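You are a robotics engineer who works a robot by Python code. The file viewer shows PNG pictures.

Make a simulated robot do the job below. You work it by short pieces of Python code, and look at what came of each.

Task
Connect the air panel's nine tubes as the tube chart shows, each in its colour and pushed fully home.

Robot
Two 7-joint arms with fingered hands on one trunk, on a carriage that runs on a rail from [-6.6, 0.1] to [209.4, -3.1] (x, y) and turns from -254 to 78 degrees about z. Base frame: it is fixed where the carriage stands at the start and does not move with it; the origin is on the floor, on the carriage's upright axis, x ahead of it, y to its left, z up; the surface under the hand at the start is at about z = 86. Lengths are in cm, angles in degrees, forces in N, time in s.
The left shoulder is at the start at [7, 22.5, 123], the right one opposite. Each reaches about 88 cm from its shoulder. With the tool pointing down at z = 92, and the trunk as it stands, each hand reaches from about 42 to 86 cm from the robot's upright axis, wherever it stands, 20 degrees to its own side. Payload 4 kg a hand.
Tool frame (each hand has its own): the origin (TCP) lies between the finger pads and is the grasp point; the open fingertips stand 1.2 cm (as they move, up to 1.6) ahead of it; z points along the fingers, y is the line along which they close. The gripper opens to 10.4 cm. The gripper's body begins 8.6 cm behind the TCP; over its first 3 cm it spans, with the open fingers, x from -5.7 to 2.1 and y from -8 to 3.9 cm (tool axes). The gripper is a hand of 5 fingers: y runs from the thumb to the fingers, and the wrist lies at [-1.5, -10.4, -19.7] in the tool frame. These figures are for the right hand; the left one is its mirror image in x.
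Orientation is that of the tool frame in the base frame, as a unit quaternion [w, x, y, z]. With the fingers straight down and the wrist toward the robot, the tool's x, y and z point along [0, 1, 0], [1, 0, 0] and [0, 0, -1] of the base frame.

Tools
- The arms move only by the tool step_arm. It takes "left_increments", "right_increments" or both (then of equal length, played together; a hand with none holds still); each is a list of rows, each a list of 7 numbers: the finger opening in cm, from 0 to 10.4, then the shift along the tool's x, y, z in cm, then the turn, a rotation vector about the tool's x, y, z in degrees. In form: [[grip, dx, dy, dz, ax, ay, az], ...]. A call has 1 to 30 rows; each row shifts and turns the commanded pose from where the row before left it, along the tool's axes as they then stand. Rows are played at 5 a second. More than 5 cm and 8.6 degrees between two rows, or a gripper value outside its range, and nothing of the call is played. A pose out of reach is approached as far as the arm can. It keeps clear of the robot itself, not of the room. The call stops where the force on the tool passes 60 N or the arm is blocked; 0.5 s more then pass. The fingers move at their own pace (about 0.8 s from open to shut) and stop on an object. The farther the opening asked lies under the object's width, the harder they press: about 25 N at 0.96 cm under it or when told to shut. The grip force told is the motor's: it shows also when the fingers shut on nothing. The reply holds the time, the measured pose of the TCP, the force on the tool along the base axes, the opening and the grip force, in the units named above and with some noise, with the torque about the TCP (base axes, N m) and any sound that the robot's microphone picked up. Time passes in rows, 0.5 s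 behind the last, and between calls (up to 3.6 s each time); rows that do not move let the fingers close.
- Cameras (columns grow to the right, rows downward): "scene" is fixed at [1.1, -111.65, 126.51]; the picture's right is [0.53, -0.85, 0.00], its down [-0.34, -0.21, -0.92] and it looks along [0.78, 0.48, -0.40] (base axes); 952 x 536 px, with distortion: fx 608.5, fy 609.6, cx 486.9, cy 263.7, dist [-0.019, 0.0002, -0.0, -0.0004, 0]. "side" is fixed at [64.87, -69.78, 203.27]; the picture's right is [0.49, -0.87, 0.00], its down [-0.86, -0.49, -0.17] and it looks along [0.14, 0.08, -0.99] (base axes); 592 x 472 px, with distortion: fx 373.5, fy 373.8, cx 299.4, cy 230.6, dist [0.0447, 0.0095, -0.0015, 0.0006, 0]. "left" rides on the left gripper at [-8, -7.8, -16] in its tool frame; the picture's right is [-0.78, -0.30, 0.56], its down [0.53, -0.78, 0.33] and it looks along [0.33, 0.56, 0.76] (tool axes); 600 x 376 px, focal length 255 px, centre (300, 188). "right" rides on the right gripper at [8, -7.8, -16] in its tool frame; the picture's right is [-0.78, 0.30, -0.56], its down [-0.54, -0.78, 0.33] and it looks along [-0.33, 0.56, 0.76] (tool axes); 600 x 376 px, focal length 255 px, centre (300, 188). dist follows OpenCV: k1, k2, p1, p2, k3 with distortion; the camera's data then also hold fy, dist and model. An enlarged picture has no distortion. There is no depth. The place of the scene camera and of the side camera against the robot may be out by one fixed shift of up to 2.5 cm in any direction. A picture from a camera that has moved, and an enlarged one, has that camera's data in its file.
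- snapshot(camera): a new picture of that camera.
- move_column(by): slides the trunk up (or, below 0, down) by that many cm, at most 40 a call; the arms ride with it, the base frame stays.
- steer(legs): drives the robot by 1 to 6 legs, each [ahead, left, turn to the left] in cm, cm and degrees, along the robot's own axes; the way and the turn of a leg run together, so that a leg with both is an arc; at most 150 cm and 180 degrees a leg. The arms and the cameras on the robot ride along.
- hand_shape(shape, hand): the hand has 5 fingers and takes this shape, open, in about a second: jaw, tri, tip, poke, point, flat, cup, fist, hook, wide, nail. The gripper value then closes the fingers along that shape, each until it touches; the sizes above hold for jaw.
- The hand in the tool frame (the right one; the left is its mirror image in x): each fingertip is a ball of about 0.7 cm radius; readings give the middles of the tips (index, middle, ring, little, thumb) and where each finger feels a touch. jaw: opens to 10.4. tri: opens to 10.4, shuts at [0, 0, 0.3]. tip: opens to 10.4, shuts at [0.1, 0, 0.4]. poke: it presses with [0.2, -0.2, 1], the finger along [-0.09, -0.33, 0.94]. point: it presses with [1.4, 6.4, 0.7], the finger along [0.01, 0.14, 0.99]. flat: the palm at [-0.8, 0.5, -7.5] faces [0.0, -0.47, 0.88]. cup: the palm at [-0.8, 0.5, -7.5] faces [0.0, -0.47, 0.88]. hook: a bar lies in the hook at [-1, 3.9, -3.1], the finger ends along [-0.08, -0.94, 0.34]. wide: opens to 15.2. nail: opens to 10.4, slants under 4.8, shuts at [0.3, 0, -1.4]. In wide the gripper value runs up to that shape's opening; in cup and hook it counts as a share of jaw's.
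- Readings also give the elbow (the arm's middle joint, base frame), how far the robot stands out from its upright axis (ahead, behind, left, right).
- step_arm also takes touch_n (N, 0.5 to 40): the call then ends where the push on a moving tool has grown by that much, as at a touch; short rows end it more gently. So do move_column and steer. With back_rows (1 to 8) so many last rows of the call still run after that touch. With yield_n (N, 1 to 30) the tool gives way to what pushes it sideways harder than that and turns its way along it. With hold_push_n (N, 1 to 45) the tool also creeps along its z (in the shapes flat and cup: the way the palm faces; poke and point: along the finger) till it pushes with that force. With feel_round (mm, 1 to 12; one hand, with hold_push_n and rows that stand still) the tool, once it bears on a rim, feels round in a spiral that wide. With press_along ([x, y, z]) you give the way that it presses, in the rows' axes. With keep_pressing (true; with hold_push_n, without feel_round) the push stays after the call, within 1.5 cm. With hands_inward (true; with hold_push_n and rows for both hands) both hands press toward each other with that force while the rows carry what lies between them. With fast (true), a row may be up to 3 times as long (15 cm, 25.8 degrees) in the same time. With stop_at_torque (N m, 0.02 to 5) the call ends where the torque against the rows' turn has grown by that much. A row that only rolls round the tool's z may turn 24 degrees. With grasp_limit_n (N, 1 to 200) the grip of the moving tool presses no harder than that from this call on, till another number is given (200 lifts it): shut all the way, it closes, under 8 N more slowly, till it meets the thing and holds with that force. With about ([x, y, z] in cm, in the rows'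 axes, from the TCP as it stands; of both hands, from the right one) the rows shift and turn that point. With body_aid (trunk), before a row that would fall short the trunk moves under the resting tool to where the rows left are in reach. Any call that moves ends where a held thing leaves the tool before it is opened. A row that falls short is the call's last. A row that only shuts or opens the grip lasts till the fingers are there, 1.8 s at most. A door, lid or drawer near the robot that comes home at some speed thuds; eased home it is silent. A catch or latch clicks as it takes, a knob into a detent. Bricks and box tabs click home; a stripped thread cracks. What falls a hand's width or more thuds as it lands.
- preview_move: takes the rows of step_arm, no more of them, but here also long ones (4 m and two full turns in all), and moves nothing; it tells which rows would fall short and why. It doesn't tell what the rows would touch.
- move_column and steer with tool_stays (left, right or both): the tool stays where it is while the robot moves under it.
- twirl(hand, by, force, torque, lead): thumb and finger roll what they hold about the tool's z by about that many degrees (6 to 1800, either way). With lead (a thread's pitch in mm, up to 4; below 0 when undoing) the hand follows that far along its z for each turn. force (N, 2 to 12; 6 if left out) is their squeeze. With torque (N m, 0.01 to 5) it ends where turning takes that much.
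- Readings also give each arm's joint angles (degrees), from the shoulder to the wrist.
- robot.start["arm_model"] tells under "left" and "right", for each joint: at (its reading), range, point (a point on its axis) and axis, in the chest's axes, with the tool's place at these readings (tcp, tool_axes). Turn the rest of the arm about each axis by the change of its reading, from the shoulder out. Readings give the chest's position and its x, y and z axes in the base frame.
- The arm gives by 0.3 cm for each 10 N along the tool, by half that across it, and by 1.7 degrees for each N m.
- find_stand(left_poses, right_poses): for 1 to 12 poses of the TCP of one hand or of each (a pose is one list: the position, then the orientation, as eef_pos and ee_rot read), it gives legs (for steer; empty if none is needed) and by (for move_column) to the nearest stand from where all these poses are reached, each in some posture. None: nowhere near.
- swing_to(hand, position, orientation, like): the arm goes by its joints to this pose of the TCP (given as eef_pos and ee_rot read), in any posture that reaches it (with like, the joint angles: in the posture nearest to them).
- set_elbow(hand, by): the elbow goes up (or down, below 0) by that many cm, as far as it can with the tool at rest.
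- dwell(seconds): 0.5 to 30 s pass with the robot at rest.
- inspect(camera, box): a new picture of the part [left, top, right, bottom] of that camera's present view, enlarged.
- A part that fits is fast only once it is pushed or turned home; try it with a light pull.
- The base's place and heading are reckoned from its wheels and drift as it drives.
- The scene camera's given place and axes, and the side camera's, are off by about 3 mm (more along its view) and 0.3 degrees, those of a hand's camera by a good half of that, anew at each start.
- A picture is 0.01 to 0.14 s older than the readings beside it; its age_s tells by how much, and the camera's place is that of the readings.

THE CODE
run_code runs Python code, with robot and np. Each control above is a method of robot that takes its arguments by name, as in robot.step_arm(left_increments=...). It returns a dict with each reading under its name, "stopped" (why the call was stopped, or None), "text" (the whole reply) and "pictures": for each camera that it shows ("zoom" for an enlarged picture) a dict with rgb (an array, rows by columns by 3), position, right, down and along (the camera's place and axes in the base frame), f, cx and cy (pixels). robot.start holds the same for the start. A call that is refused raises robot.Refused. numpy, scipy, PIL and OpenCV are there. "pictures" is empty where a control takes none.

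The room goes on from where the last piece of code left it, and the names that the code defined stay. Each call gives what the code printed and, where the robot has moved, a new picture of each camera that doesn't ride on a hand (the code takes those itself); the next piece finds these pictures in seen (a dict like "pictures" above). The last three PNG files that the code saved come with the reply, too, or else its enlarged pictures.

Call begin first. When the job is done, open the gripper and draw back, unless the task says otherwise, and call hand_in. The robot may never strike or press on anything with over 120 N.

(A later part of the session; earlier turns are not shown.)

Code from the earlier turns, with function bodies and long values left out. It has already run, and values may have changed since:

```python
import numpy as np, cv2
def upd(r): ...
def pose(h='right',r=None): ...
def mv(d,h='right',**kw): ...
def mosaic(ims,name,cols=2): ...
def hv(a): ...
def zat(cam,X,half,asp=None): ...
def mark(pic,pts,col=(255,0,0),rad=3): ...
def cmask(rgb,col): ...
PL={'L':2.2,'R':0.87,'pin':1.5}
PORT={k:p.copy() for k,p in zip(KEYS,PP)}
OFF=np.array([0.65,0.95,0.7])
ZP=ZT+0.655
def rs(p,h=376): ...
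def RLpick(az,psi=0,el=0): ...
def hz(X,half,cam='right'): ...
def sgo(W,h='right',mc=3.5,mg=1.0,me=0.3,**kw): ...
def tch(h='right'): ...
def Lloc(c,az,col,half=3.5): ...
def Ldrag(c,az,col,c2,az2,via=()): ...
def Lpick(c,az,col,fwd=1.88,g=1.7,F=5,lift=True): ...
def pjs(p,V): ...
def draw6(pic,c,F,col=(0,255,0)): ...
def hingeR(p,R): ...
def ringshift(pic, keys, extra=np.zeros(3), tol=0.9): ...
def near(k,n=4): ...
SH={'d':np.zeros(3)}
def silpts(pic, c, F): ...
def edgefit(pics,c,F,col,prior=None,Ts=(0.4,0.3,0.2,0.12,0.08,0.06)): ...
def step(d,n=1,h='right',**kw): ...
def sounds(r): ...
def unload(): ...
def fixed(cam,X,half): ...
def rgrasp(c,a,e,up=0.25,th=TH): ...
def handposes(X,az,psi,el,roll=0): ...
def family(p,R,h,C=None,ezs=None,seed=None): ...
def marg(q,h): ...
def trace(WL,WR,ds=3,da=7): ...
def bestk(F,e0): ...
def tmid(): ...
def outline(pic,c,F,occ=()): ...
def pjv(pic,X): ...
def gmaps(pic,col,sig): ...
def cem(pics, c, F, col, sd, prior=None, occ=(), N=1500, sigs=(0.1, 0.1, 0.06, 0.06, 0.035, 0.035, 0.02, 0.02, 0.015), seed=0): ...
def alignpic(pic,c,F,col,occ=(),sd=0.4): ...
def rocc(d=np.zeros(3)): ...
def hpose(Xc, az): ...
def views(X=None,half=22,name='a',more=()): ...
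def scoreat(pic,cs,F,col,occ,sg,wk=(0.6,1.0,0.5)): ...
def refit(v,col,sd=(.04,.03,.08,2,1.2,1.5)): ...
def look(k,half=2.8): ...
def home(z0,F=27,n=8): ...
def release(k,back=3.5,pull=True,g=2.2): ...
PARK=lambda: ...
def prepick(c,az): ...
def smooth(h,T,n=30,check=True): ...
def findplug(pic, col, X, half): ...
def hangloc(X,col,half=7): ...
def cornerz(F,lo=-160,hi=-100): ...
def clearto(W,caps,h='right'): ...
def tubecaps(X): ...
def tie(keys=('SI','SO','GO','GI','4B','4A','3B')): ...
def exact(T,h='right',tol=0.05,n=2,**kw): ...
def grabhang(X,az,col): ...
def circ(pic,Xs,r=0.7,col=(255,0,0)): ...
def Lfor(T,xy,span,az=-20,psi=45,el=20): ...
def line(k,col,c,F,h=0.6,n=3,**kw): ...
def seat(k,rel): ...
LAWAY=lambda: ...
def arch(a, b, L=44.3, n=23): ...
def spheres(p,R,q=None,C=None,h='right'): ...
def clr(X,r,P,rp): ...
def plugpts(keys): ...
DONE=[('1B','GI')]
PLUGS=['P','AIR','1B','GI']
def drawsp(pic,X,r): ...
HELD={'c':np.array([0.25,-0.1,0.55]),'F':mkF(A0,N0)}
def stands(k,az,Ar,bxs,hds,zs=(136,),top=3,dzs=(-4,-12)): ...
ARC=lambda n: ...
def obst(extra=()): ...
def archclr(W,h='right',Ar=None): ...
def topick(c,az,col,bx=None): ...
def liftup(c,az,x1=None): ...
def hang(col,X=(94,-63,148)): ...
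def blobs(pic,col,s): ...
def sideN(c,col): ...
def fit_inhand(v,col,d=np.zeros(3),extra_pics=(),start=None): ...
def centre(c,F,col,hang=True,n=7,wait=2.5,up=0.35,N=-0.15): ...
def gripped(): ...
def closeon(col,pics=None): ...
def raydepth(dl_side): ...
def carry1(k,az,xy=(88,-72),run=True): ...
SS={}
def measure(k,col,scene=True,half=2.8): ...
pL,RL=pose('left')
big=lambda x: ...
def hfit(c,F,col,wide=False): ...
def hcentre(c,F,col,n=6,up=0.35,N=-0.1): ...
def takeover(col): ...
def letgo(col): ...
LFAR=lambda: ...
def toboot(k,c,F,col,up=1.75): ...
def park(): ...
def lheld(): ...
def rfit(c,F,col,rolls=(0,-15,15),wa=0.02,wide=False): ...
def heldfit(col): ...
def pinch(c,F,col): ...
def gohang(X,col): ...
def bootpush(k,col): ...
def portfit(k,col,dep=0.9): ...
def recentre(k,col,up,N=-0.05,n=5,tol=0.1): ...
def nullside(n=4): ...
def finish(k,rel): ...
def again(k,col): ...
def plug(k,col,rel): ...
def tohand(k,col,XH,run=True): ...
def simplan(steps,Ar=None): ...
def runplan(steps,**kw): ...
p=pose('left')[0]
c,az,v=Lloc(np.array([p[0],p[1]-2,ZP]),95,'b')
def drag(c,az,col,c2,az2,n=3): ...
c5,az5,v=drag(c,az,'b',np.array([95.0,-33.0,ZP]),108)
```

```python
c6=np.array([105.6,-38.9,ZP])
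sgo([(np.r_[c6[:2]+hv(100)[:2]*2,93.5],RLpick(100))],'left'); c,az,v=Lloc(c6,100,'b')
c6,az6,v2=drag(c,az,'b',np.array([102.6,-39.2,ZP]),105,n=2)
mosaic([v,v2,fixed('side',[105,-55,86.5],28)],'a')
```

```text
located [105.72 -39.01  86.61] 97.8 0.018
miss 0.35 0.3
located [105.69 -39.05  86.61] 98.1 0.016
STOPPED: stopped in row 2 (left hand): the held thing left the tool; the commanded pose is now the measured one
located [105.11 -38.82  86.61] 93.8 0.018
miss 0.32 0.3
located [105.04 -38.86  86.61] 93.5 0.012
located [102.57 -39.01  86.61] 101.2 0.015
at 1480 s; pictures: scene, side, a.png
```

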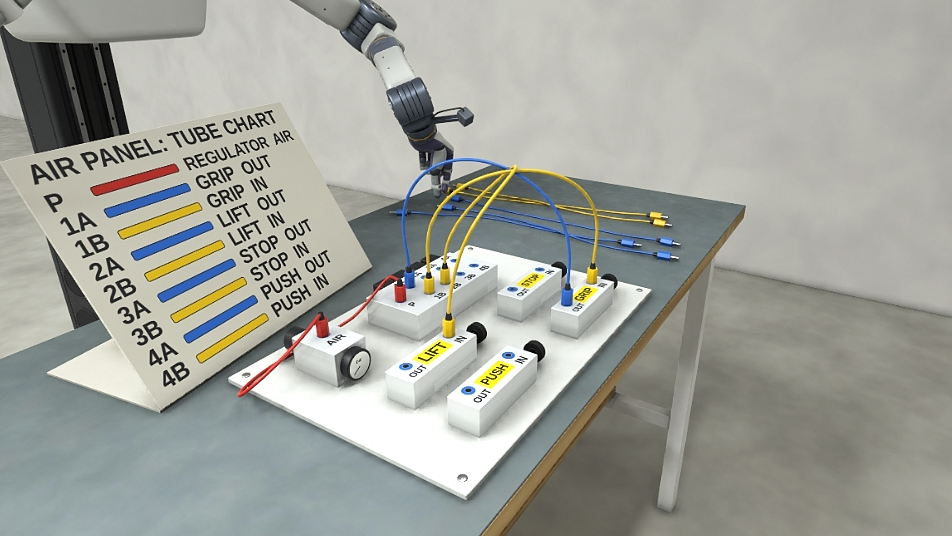

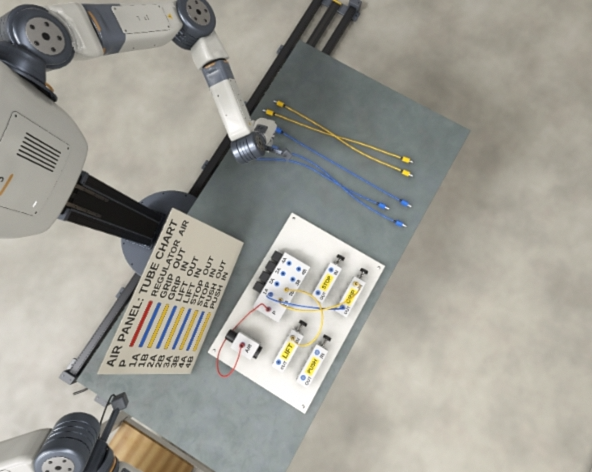

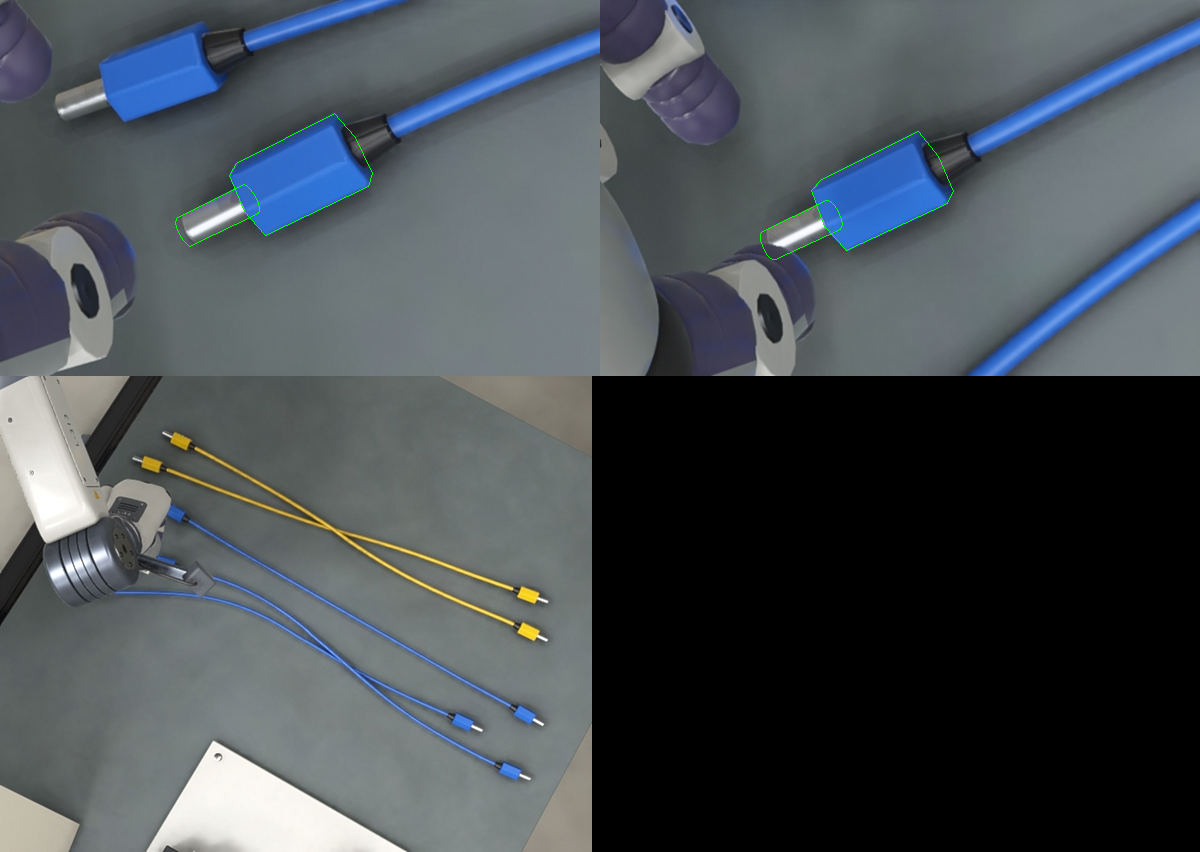

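```python
c,az=c6,az6
o=Lpick(c,az,'b'); print(lheld()); tch('left')
pL,RL=pose('left'); mosaic([hz(pL+RL@[-1.5,0,-0.7],3,'left')['rgb'],rs(fixed('side',[103,-62,86.5],8)['rgb'])],'a')
```

```text
located [102.42 -38.96  86.61] 101.5 0.014
STOPPED: stopped in row 6 (left hand): the force on the tool changed by as much as was asked; the commanded pose now lies on the row's line, as far along as the tool got
dz -0.05
   l touch [[-0.57, 1.82, -0.74], None]  tips [-0.38, 1.56, -1.42] [-0.17, -1.73, -1.52] w 1.78 0.1 F [0.39, 0.24, 2.25]
   l touch [[-0.47, 0.54, -1.14], [-0.31, -0.37, -1.47]]  tips [-0.35, 0.71, -1.51] [-0.18, -0.94, -1.6] w 0.43 4.8 F [0.77, 0.3, 2.59]
   l touch [[-0.35, 0.2, -1.42], [-0.31, -0.43, -1.28]]  tips [-0.51, 0.7, -1.51] [-0.32, -0.98, -1.61] w 0.36 5.1 F [-0.1, -0.5, -1.0]
True
   l touch [[-0.35, 0.2, -1.42], [-0.31, -0.43, -1.28]]  tips [-0.51, 0.7, -1.51] [-0.32, -0.98, -1.61] w 0.36 5.1 F [-0.1, -0.5, -1.0]
Traceback (most recent call last):
  File "code205", line 3, in <module>
    pL,RL=pose('left'); mosaic([hz(pL+RL@[-1.5,0,-0.7],3,'left')['rgb'],rs(fixed('side',[103,-62,86.5],8)['rgb'])],'a')
                                                                        ~~^^^^^^^^^^^^^^^^^^^^^^^^^^^^^^^^^^^^^^^
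  File "code22", line 12, in rs
    im=p['rgb']; return cv2.resize(im,(int(im.shape[1]*h/im.shape[0]),h),interpolation=cv2.INTER_AREA)
       ~^^^^^^^
IndexError: only integers, slices (`:`), ellipsis (`...`), numpy.newaxis (`None`) and integer or boolean arrays are valid indices
at 1489 s; pictures: scene, side, 1969_zoom.png, 1972_zoom.png, 1973_zoom.png
```

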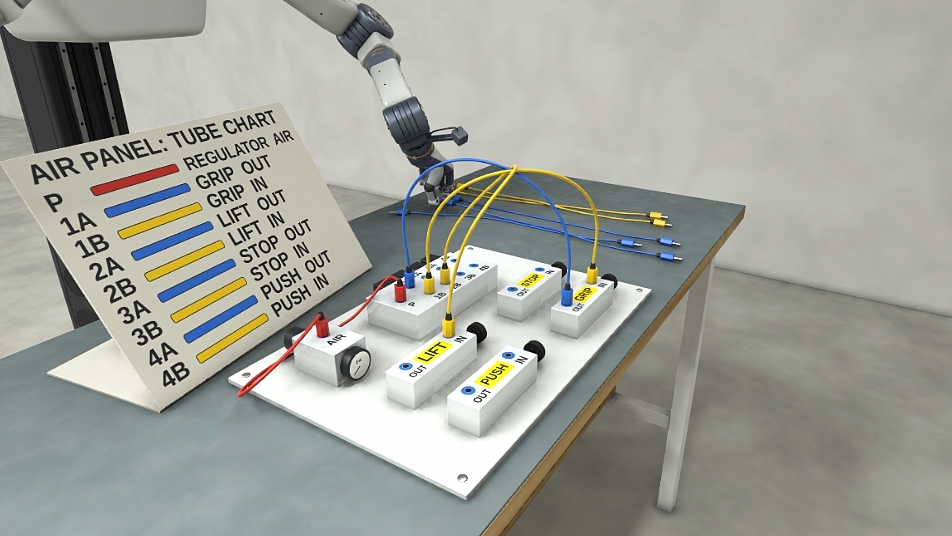

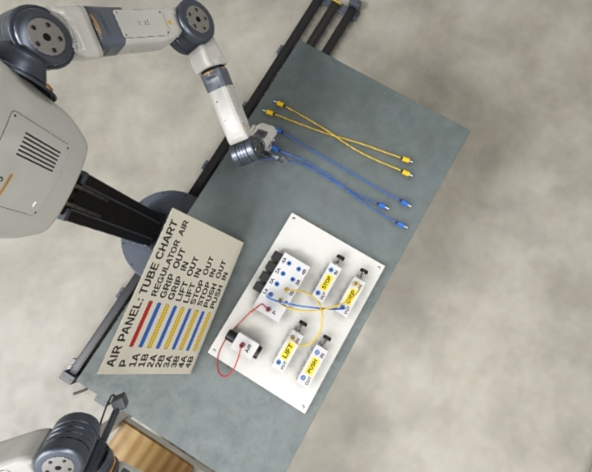

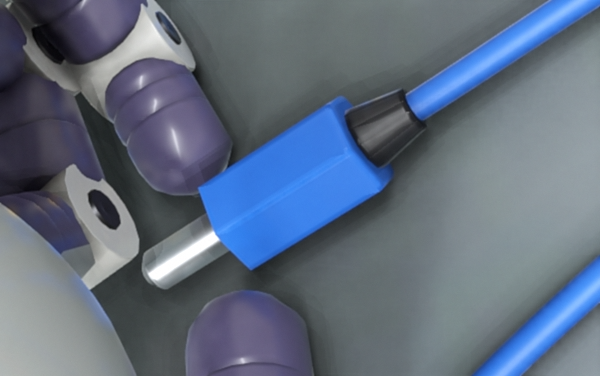

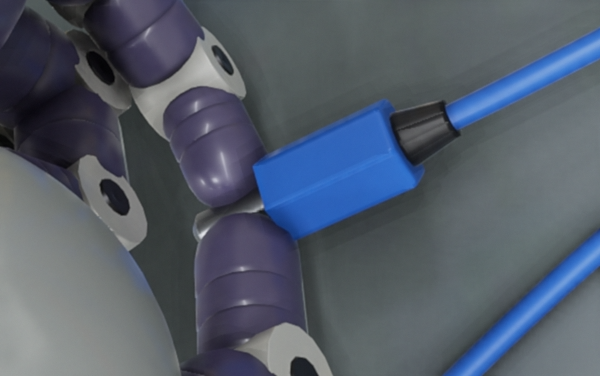

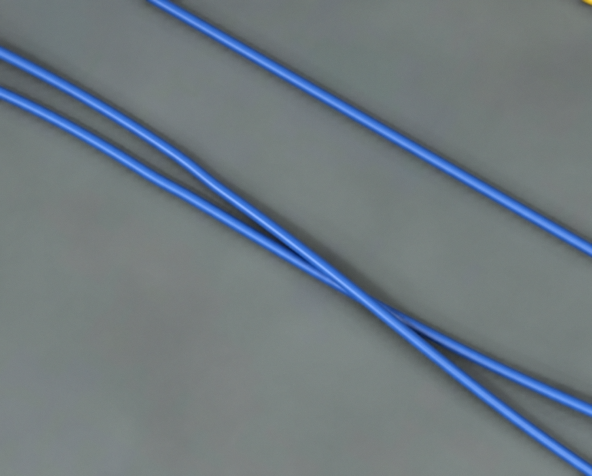

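```python
liftup(c,az,101); print(lheld())
a1=fixed('side',[103,-62,86.5],28)
Y,P_=hang('b'); mosaic([a1,rs(fixed('scene',[92,-63,120],35),476)]+[rs(p) for p in P_],'a')
```

```text
l touch [[-0.34, 0.19, -1.28], [-0.26, -0.37, -1.23]]  tips [-0.42, 0.58, -1.43] [-0.16, -0.88, -1.5] w 0.1 7.0 F [-0.01, -0.29, 0.1]
   l touch [[-0.31, 0.09, -1.14], [-0.31, -0.34, -1.22]]  tips [-0.42, 0.58, -1.43] [-0.28, -0.95, -1.49] w 0.02 7.2 F [0.6, 0.2, 0.3]
{'chart': np.float64(18.9), 'err': np.float64(0.0), 'gap': np.float64(10.1), 'low': np.float64(125.2)}
   l touch [[-0.37, 0.12, -1.1], [-0.4, -0.38, -1.18]]  tips [-0.42, 0.58, -1.43] [-0.28, -0.95, -1.49] w 0.03 7.1 F [-0.1, -0.3, -1.2]
True
   l touch [[-0.46, 0.08, -1.08], [-0.49, -0.4, -1.07]]  tips [-0.42, 0.58, -1.43] [-0.43, -0.91, -1.51] w 0.1 6.8 F [-0.5, -0.1, 0.1]
[ 88.36 -63.3  100.14]
[ 88.36 -63.3  100.14]
[ 88.36 -63.3  100.14]
[ 88.36 -63.3  100.14]
at 1533 s; pictures: scene, side, a.png
```

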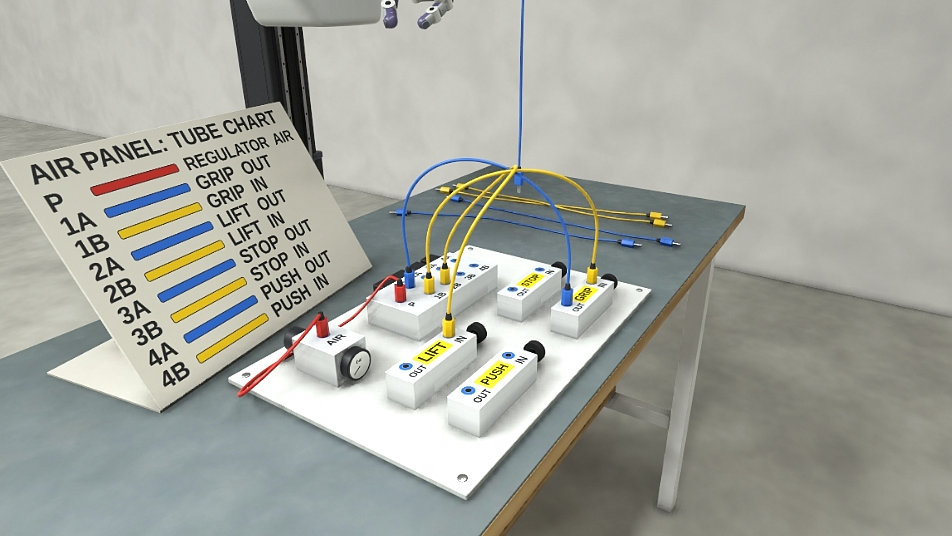

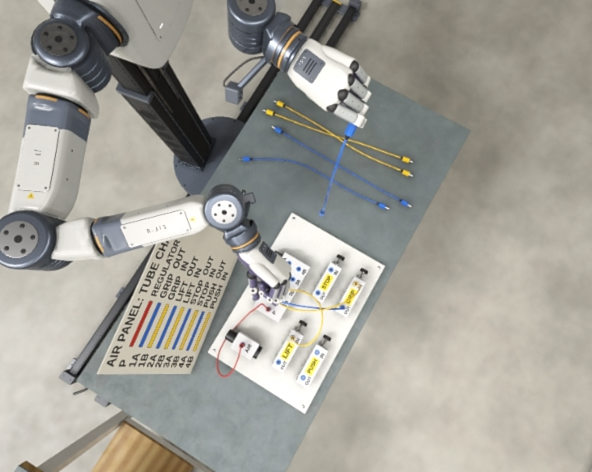

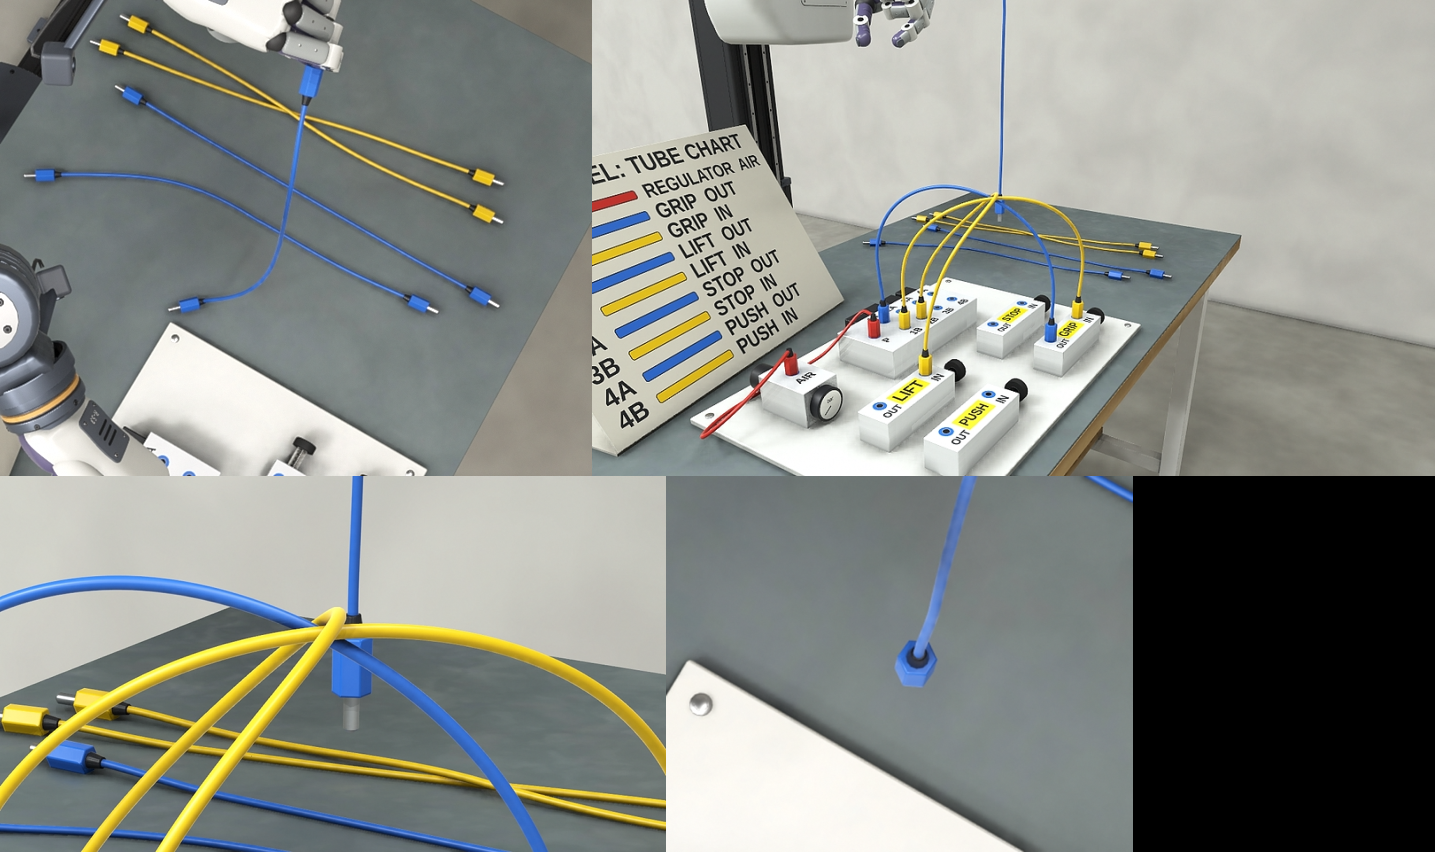

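```python
p,R=pose('left'); smooth('left',(p+[0,0,-2.5],R),n=15); upd(robot.dwell(seconds=3))
Y,P_=hangloc(Y+[0,0,-2.5],'b'); print(Y)
c,F=gohang(Y,'b'); ims=pinch(c,F,'b'); mosaic(ims,'a',cols=3)
```

```text
[ 88.16 -63.34  97.75]
tube 2.4 arch 10.3 at 7/30, plugs 21.6
plug [ 88.14 -63.59  97.46] [ 0.   -0.02 -1.  ] -123.9 0.013
  edge fit [[0.77, 0.65, 0.47], [0.59, None, None]] 0.031
miss 0.34 0.1
  centre: along 0.07 y -0.2 N 0.09 turn 6.7 fit 0.009 top (0.03, 0.01)
  centre: along -0.1 y 0.03 N 0.12 turn 2.8 fit 0.01 top (0.06, -0.05)
  centre: along 0.12 y 0.14 N 0.05 turn 2.0 fit 0.009 top (-0.11, -0.03)
   r touch [[0.08, 0.56, 0.39], [-0.06, -0.64, 0.31]]  tips [0.25, 1.01, 0.41] [-0.13, -1.05, 0.35] w 0.71 24.9 F [-0.2, -0.13, 0.14]
held [0.32 0.03 0.6 ] [ 0.75 -0.07  0.66] [[0.5, 0.58, 0.42], [0.68, 0.3, 0.45], [0.79, None, None]] [-0.07  0.2   0.07] [-0.07  0.17 -0.01]
depth fix -0.11 [ 0.36 -0.02  0.51]
at 1567 s; pictures: scene, side, c.png, a.png
```

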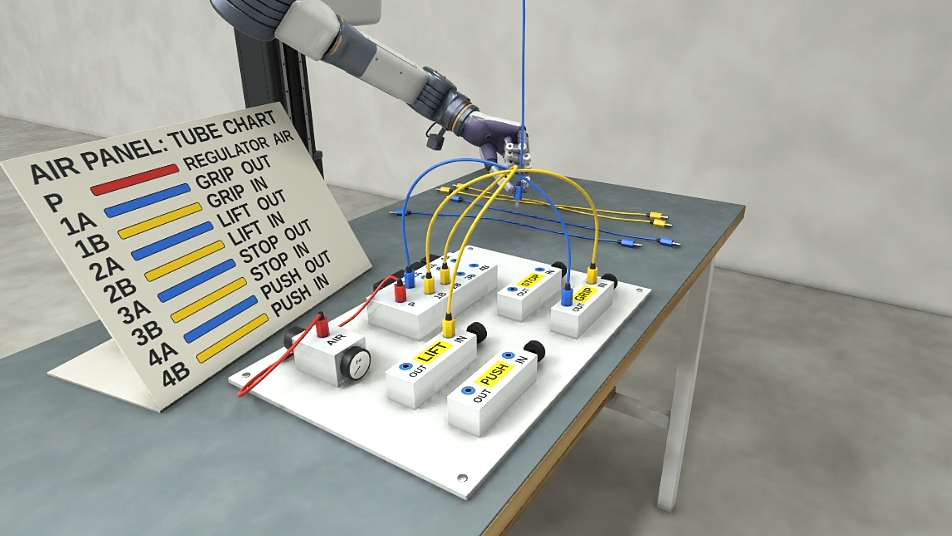

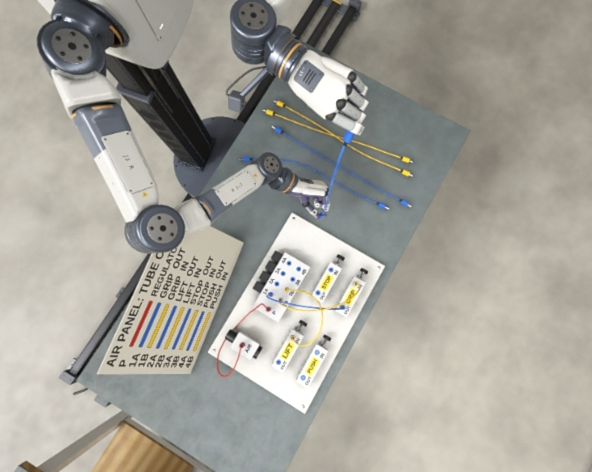

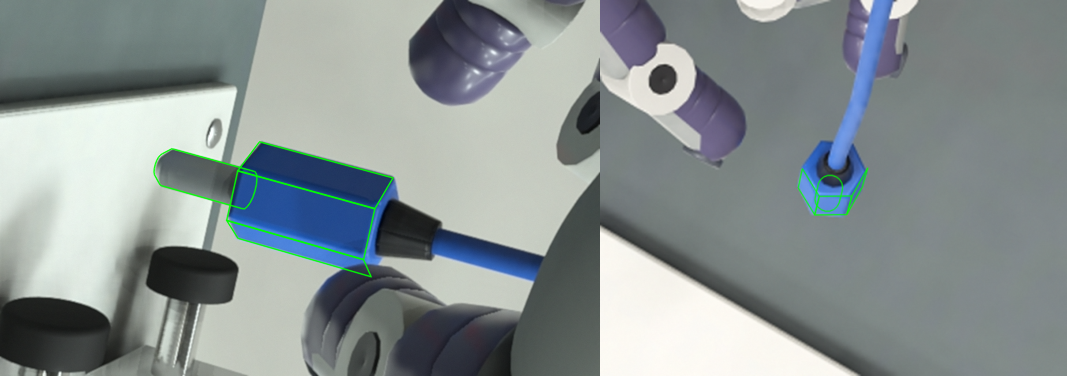

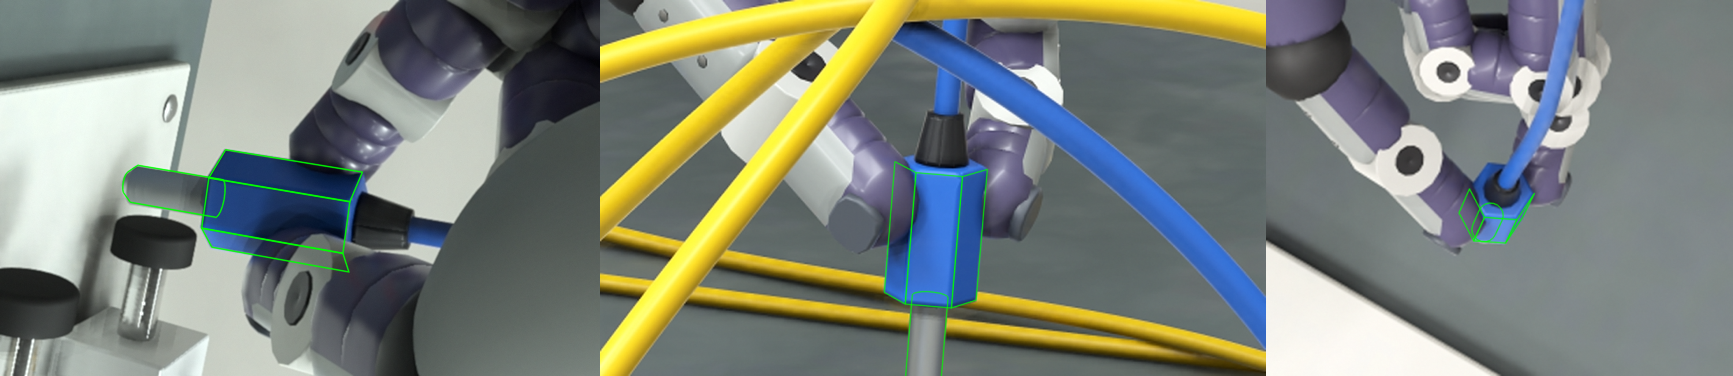

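```python
src='''
TUBE={}
TC={'1B':'y','1A':'b','2B':'y','2A':'b','3A':'b','3B':'y','4A':'b','4B':'y'}
def tubefit(a,b,P2,start=None,seed=0,sd=5.):
    A=arch(a,b,n=40); s=np.linspace(0,1,41); B=np.array([np.sin(np.pi*s)*np.sin(k*np.pi*s) for k in range(1,6)]); rng=np.random.default_rng(seed)
    DT=[]
    for p in P2:
        m=cmask(p['rgb'],TC[a]); sc=p['f']/((A[20]-p['position'])@p['along']); DT.append((cv2.distanceTransform((1-m).astype(np.uint8),cv2.DIST_L2,3)/sc).astype(np.float32))
    def cost(X,T):
        Q=A+np.einsum('ks,nkj->nsj',B,X.reshape(-1,5,3)); e=0
        for p,dt in zip(P2,DT):
            u,v=pjv(p,Q); d=cv2.remap(dt,u.astype(np.float32),v.astype(np.float32),cv2.INTER_LINEAR,borderValue=5); e=e+np.minimum(d,T).mean(1)/T
        dq=np.diff(Q,axis=1); L=np.linalg.norm(dq,axis=2); t=dq/L[:,:,None]
        return e+0.3*((L/(44.3/40)-1)**2).mean(1)*10+0.02*(L.sum(1)-44.3)**2+0.15*(np.diff(t,axis=1)**2).sum((1,2)),Q
    mu=np.zeros(15) if start is None else start.copy(); C=np.diag(np.repeat(sd/np.arange(1,6)**1.3,3)**2)
    for T in [4]*4+[2]*5+[1]*6+[0.5]*6:
        X=rng.multivariate_normal(mu,C,3000); X[0]=mu; e,_=cost(X,T); el=X[np.argsort(e)[:90]]; mu=el[:30].mean(0); C=1.3*np.cov(el.T)+np.eye(15)*0.03**2
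    e,Q=cost(mu[None],0.5); return float(e[0]),mu,Q[0]
def fittubes(keys=None,tries=2,sd=5.):
    P2=[fixed('scene',[62,-72,100],17),fixed('side',[60,-72,100],22)]; ims=[p['rgb'].copy() for p in P2]
    for a,b in (keys or DONE):
        o=[tubefit(a,b,P2,None,i,sd) for i in range(tries)]
        if (a,b) in TUBE: o.append(tubefit(a,b,P2,TUBE[a,b][0],0,1.5))
        e,mu,Q=min(o,key=lambda t:t[0]); TUBE[a,b]=(mu,Q); print(a,b,[round(t[0],2) for t in o],'top',Q[Q[:,2].argmax()].round(1))
        for p,im in zip(P2,ims):
            for u in pjs(p,Q): cv2.circle(im,(int(u[0]),int(u[1])),2,(255,0,255),-1)
    return ims
def obst(extra=()):
    return np.vstack([TUBE[t][1] if t in TUBE else arch(*t) for t in DONE]+list(extra))
'''
open('lib9.py','w').write(src); exec(src)
mosaic(fittubes(),'a')
SH['d']=np.zeros(3); carry1('2A',-163,xy=(89,-70),run=False)
```

```text
1B GI [0.12, 0.12] top [ 65.5 -76.3 108.5]
1A GO [0.17, 0.17] top [ 63.1 -70.6 109.6]
2B LI [0.09, 0.09] top [ 61.8 -77.2 109.6]
arch 1.3 at 19/19, plugs 1.9 {'chart': 4.3, 'err': 0.0, 'gap': 17.9, 'low': 99.4, 'span': 42.9}
at 1567 s; pictures: a.png
```

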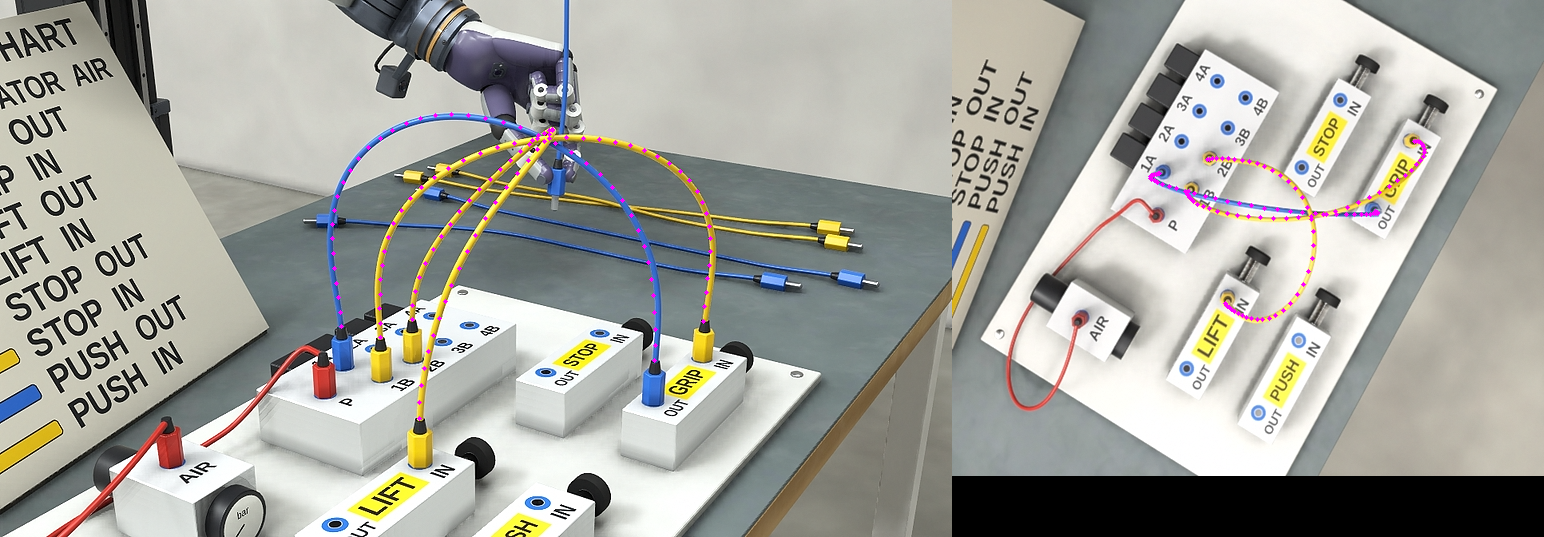

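```python
carry1('2A',-163,xy=(89,-70))
rel,c,F,ims=measure('2A','b',half=3.2); mosaic(ims,'a')
```

```text
arch 1.3 at 19/19, plugs 1.9 {'chart': 4.3, 'err': 0.0, 'gap': 17.9, 'low': 99.4, 'span': 42.9}
   r touch [[0.24, 0.5, 0.42], [0.24, -0.69, 0.26]]  tips [0.16, 1.01, 0.4] [0.29, -1.1, 0.31] w 0.64 25.2 F [0.09, 0.01, -0.34]
   l touch [[-0.24, 0.09, -0.99], [-0.39, -0.46, -1.26]]  tips [-0.42, 0.58, -1.43] [-0.3, -0.89, -1.47] w 0.06 7.2 F [0.2, 0.14, -0.24]
2A tip-port [-0.06  0.    1.95] axis [ 0.03 -0.06 -1.  ] rings ['2A'] d [-0.18  0.06 -0.05] t 0.12 lat -0.04 margin 2.8 in-hand [0.31 0.01 0.47] [ 0.76 -0.01  0.65] [[0.02, 0.45, 0.51]]
at 1574 s; pictures: scene, side, a.png
```

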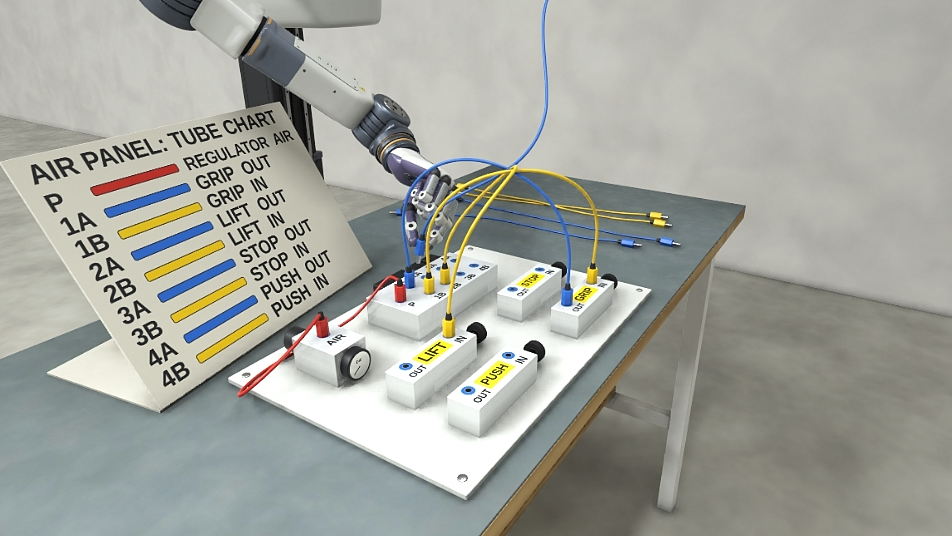

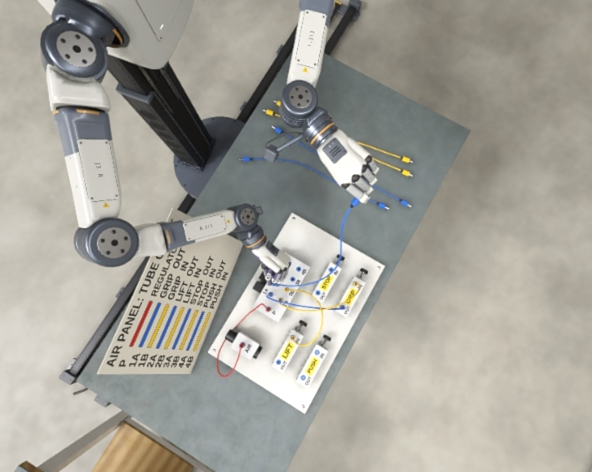

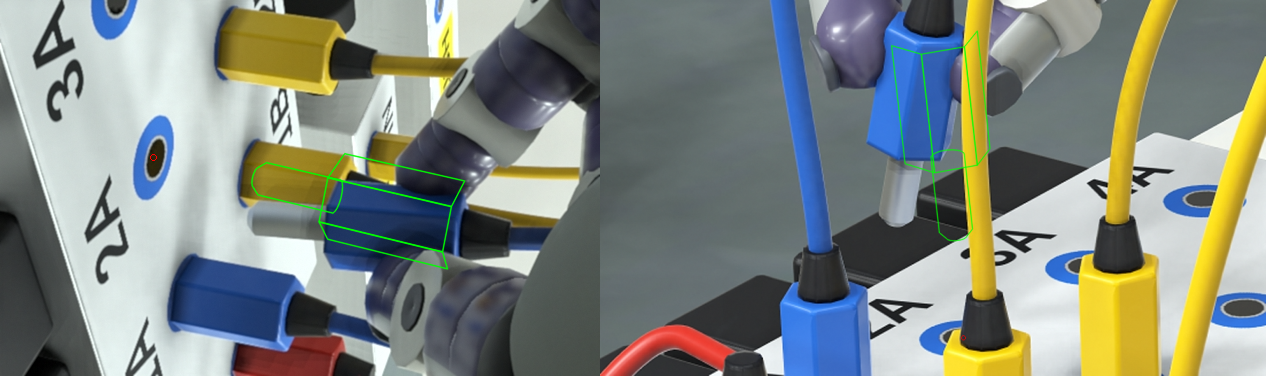

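```python
src='''
def widefit(k,col,half=3.2,sd=(.25,.25,.2,12,12,10),side=False):
    upd(robot.dwell(seconds=0.5)); p,R=pose(); X=p+R@HELD['c']; mid=(X+[0,0,1]+PORT[k]-SH['d'])/2
    v=hz(mid,half); q,used=ringshift(v,[j for j in near(k) if j not in PLUGS],SH['d'])
    if q is None: q=dict(v); q['shift']=SH['d']; q['position']=v['position']+SH['d']; print('NO RING')
    d=q['shift']; s=zat('scene',mid+d+[0,0,0.7]-OFF,half); qs=dict(s); qs['position']=s['position']+SS[k]; best=None
    for seed in range(3):
        c,F,sc=cem([q,qs],p+d+R@HELD['c'],R@HELD['F'],col,list(sd),None,rocc(d),N=2000,sigs=(0.25,0.2,0.15,0.1,0.1,0.06,0.06,0.035,0.035,0.02,0.02),seed=seed)
        t=sum(x for a in sc for x in a if x)
        if best is None or t>best[0]: best=(t,c,F,sc)
    t,c,F,sc=best; SH['d']=d; HELD['c'],HELD['F']=R.T@(c-d-p),R.T@F; rel=c+F[:,2]*(PL['L']/2+PL['pin'])-PORT[k]
    print(k,'tip-port',rel,'axis',F[:,2],'in-hand',HELD['c'],HELD['F'][:,2],HELD['F'][:,0],sc,used)
    return rel,c-d,F,[mark(draw6(q,c,F),[PORT[k]]),rs(mark(draw6(qs,c,F),[PORT[k]]))]
'''
open('lib9.py','a').write(src); exec(src)
rel,c,F,ims=widefit('2A','b'); mosaic(ims,'a'); tch()
```

```text
2A tip-port [-0.03  0.24  1.9 ] axis [ 0.05 -0.07 -1.  ] in-hand [ 0.37 -0.25  0.45] [0.77 0.   0.64] [-0.64  0.07  0.77] [[0.54, 0.68, 0.29], [0.53, 0.6, 0.41]] ['2A']
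   r touch [[0.01, 0.6, 0.35], [0.09, -0.65, 0.33]]  tips [0.16, 1.01, 0.4] [0.09, -1.24, 0.28] w 0.56 24.6 F [-0.26, -0.17, -0.13]
at 1577 s; pictures: scene, side, a.png
```

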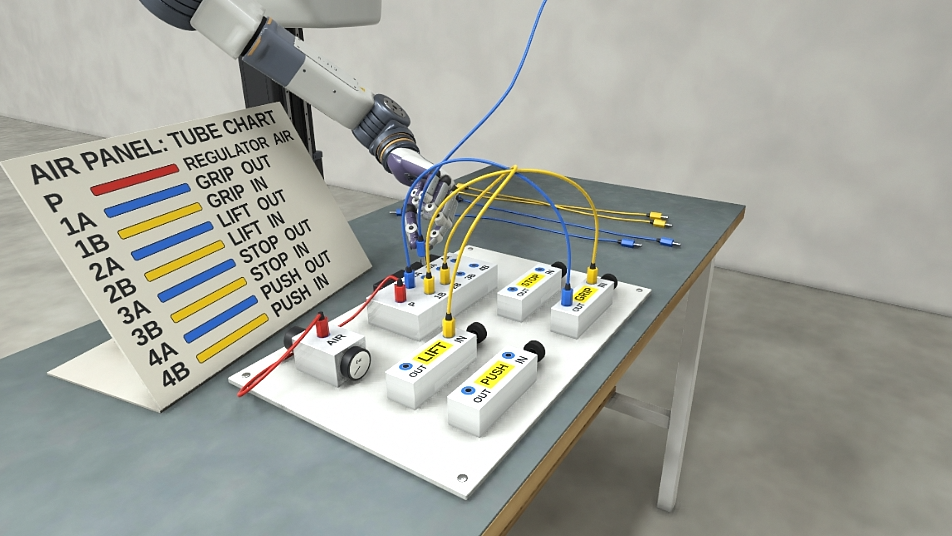

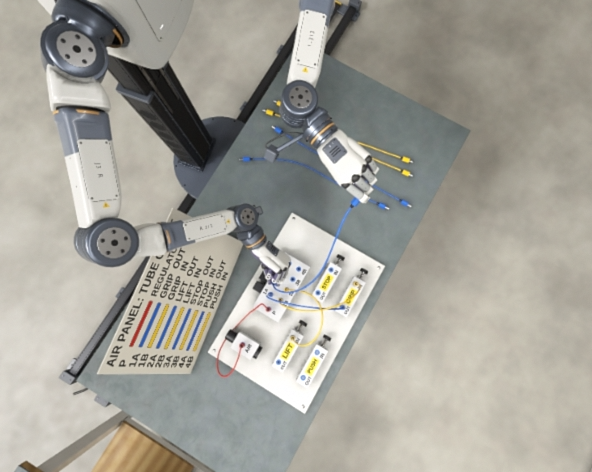

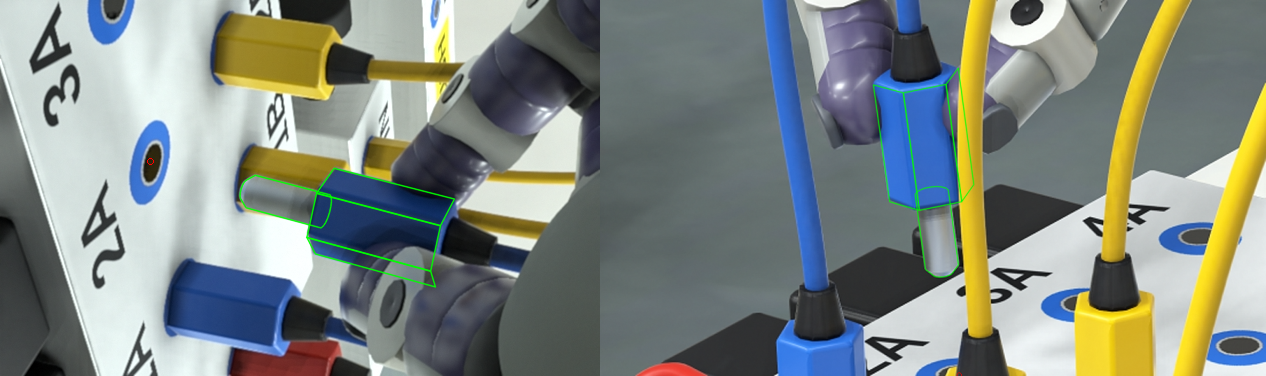

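```python
mv([0,0,-1.0],'left')
rel,c,F,ims=line('2A','b',c,F); mosaic(ims,'a'); tch()
```

```text
2A tip-port [-0.02  0.06  0.68] axis [ 0.    0.04 -1.  ] rings ['2A'] d [-0.26  0.15  0.02] t -0.14 lat 0.0 margin 10.1 in-hand [ 0.51 -0.12  0.47] [ 0.77 -0.03  0.63] [[0.54, 0.64, 0.36]]
   r touch [[0.14, 0.65, 0.41], [0.04, -0.73, 0.32]]  tips [0.16, 1.01, 0.4] [0.02, -1.14, 0.32] w 0.61 24.6 F [-0.21, -0.22, -0.09]
at 1582 s; pictures: scene, side, a.png
```

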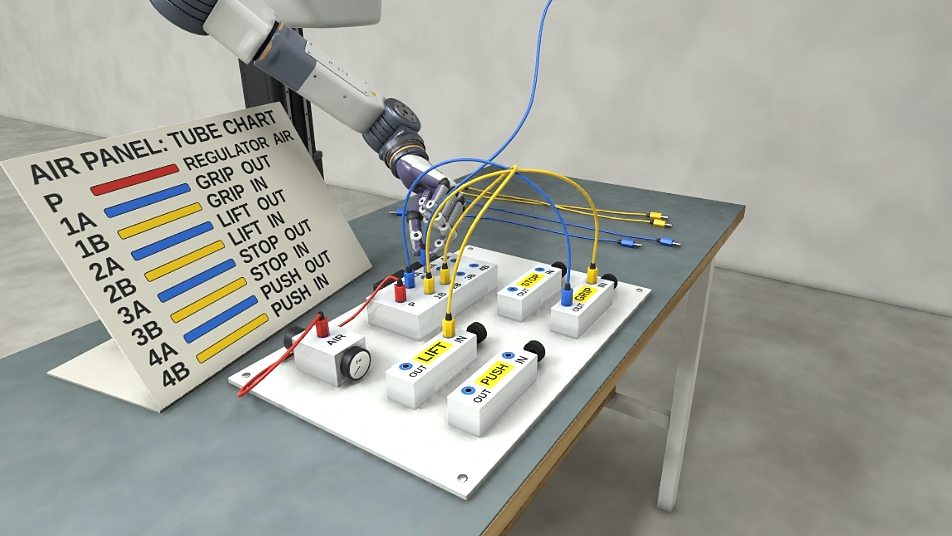

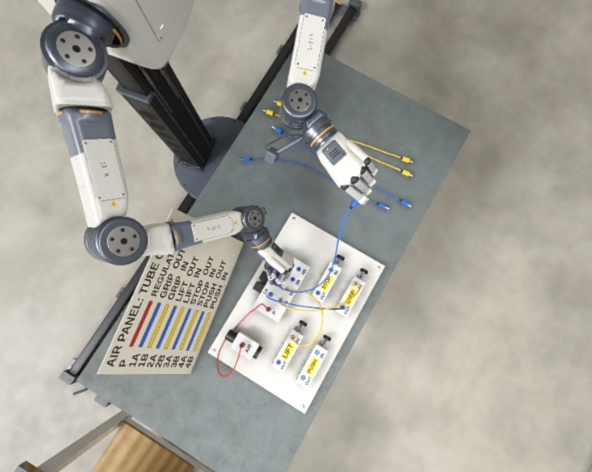

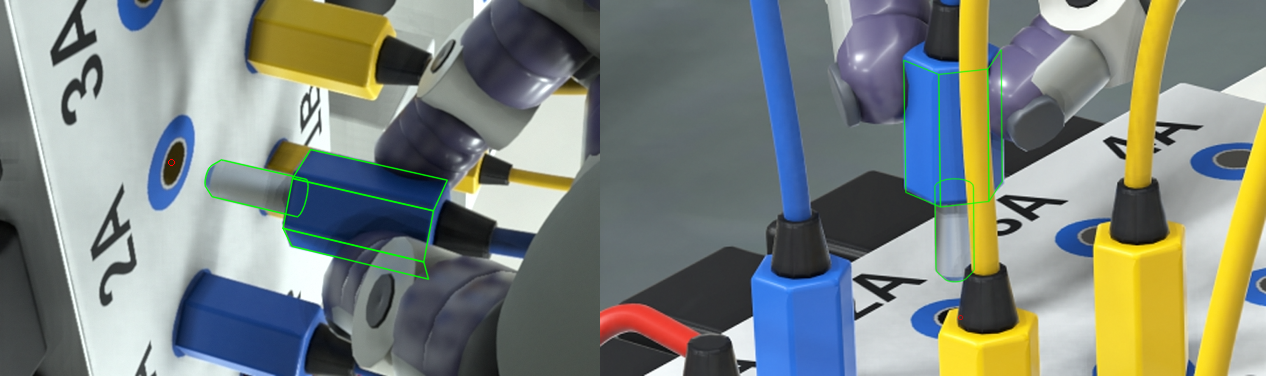

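```python
ok=plug('2A','b',rel); print(ok)
```

```text
STOPPED: stopped in row 7 (right hand): the force on the tool changed by as much as was asked; the commanded pose now lies on the row's line, as far along as the tool got
depth 0.28 [0.6, -0.1, 2.9]
STOPPED: stopped in row 10 (right hand): it sank and bears again, or is held from two sides; the commanded pose is now the measured one
depth 1.17 [0.4, 1.1, 3.3] {'feel_round': 2} []
   r touch [[0.14, 0.61, 0.33], [0.09, -0.67, 0.27]]  tips [0.16, 1.01, 0.4] [0.14, -1.19, 0.27] w 0.62 25.0 F [0.09, 0.28, 4.29]
push 27 depth 2.01 [1.9, 3.8, 21.9] []
   r touch [[0.17, 0.43, 0.36], [-0.78, -0.76, 0.11]]  tips [0.14, 0.88, 0.24] [-0.86, -1.19, 0.13] w 0.72 24.9 F [0.58, 2.83, 16.81]
[ 2.69  0.02 -0.02]
2A gap 0.54 axis [ 0.1   0.08 -0.99] roll -12 in tool [-0.2  -0.22  0.09] cam shift [ 0.03 -0.09] [0.64, 0.53]
2A gap 0.58 axis [ 0.11  0.09 -0.99] roll -11 in tool [-0.21 -0.21  0.11] cam shift [ 0.   -0.05] [0.59, 0.55]
2A gap 0.58 axis [ 0.11  0.08 -0.99] roll -11 in tool [0.4  0.14 0.44] cam shift [0.02 0.09] [0.7, 0.57]
2A gap 0.51 axis [ 0.07  0.06 -1.  ] roll -11 in tool [ 0.51 -0.    0.57] cam shift [-0.09 -0.02] [0.74, 0.55]
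  centred [ 0.07 -0.03 -0.04]
   r touch [[0.09, 0.65, 0.41], [0.06, -0.65, 0.19]]  tips [0.15, 1.03, 0.38] [-0.01, -1.11, 0.27] w 0.74 24.6 F [-0.73, -0.04, -0.17]
push 27 depth 2.41 [1.9, 3.9, 22.3] ['heard: snap']
[ 2.35 -1.03  1.25]
HOME 2A
True
at 1620 s; pictures: scene, side, a.png
```

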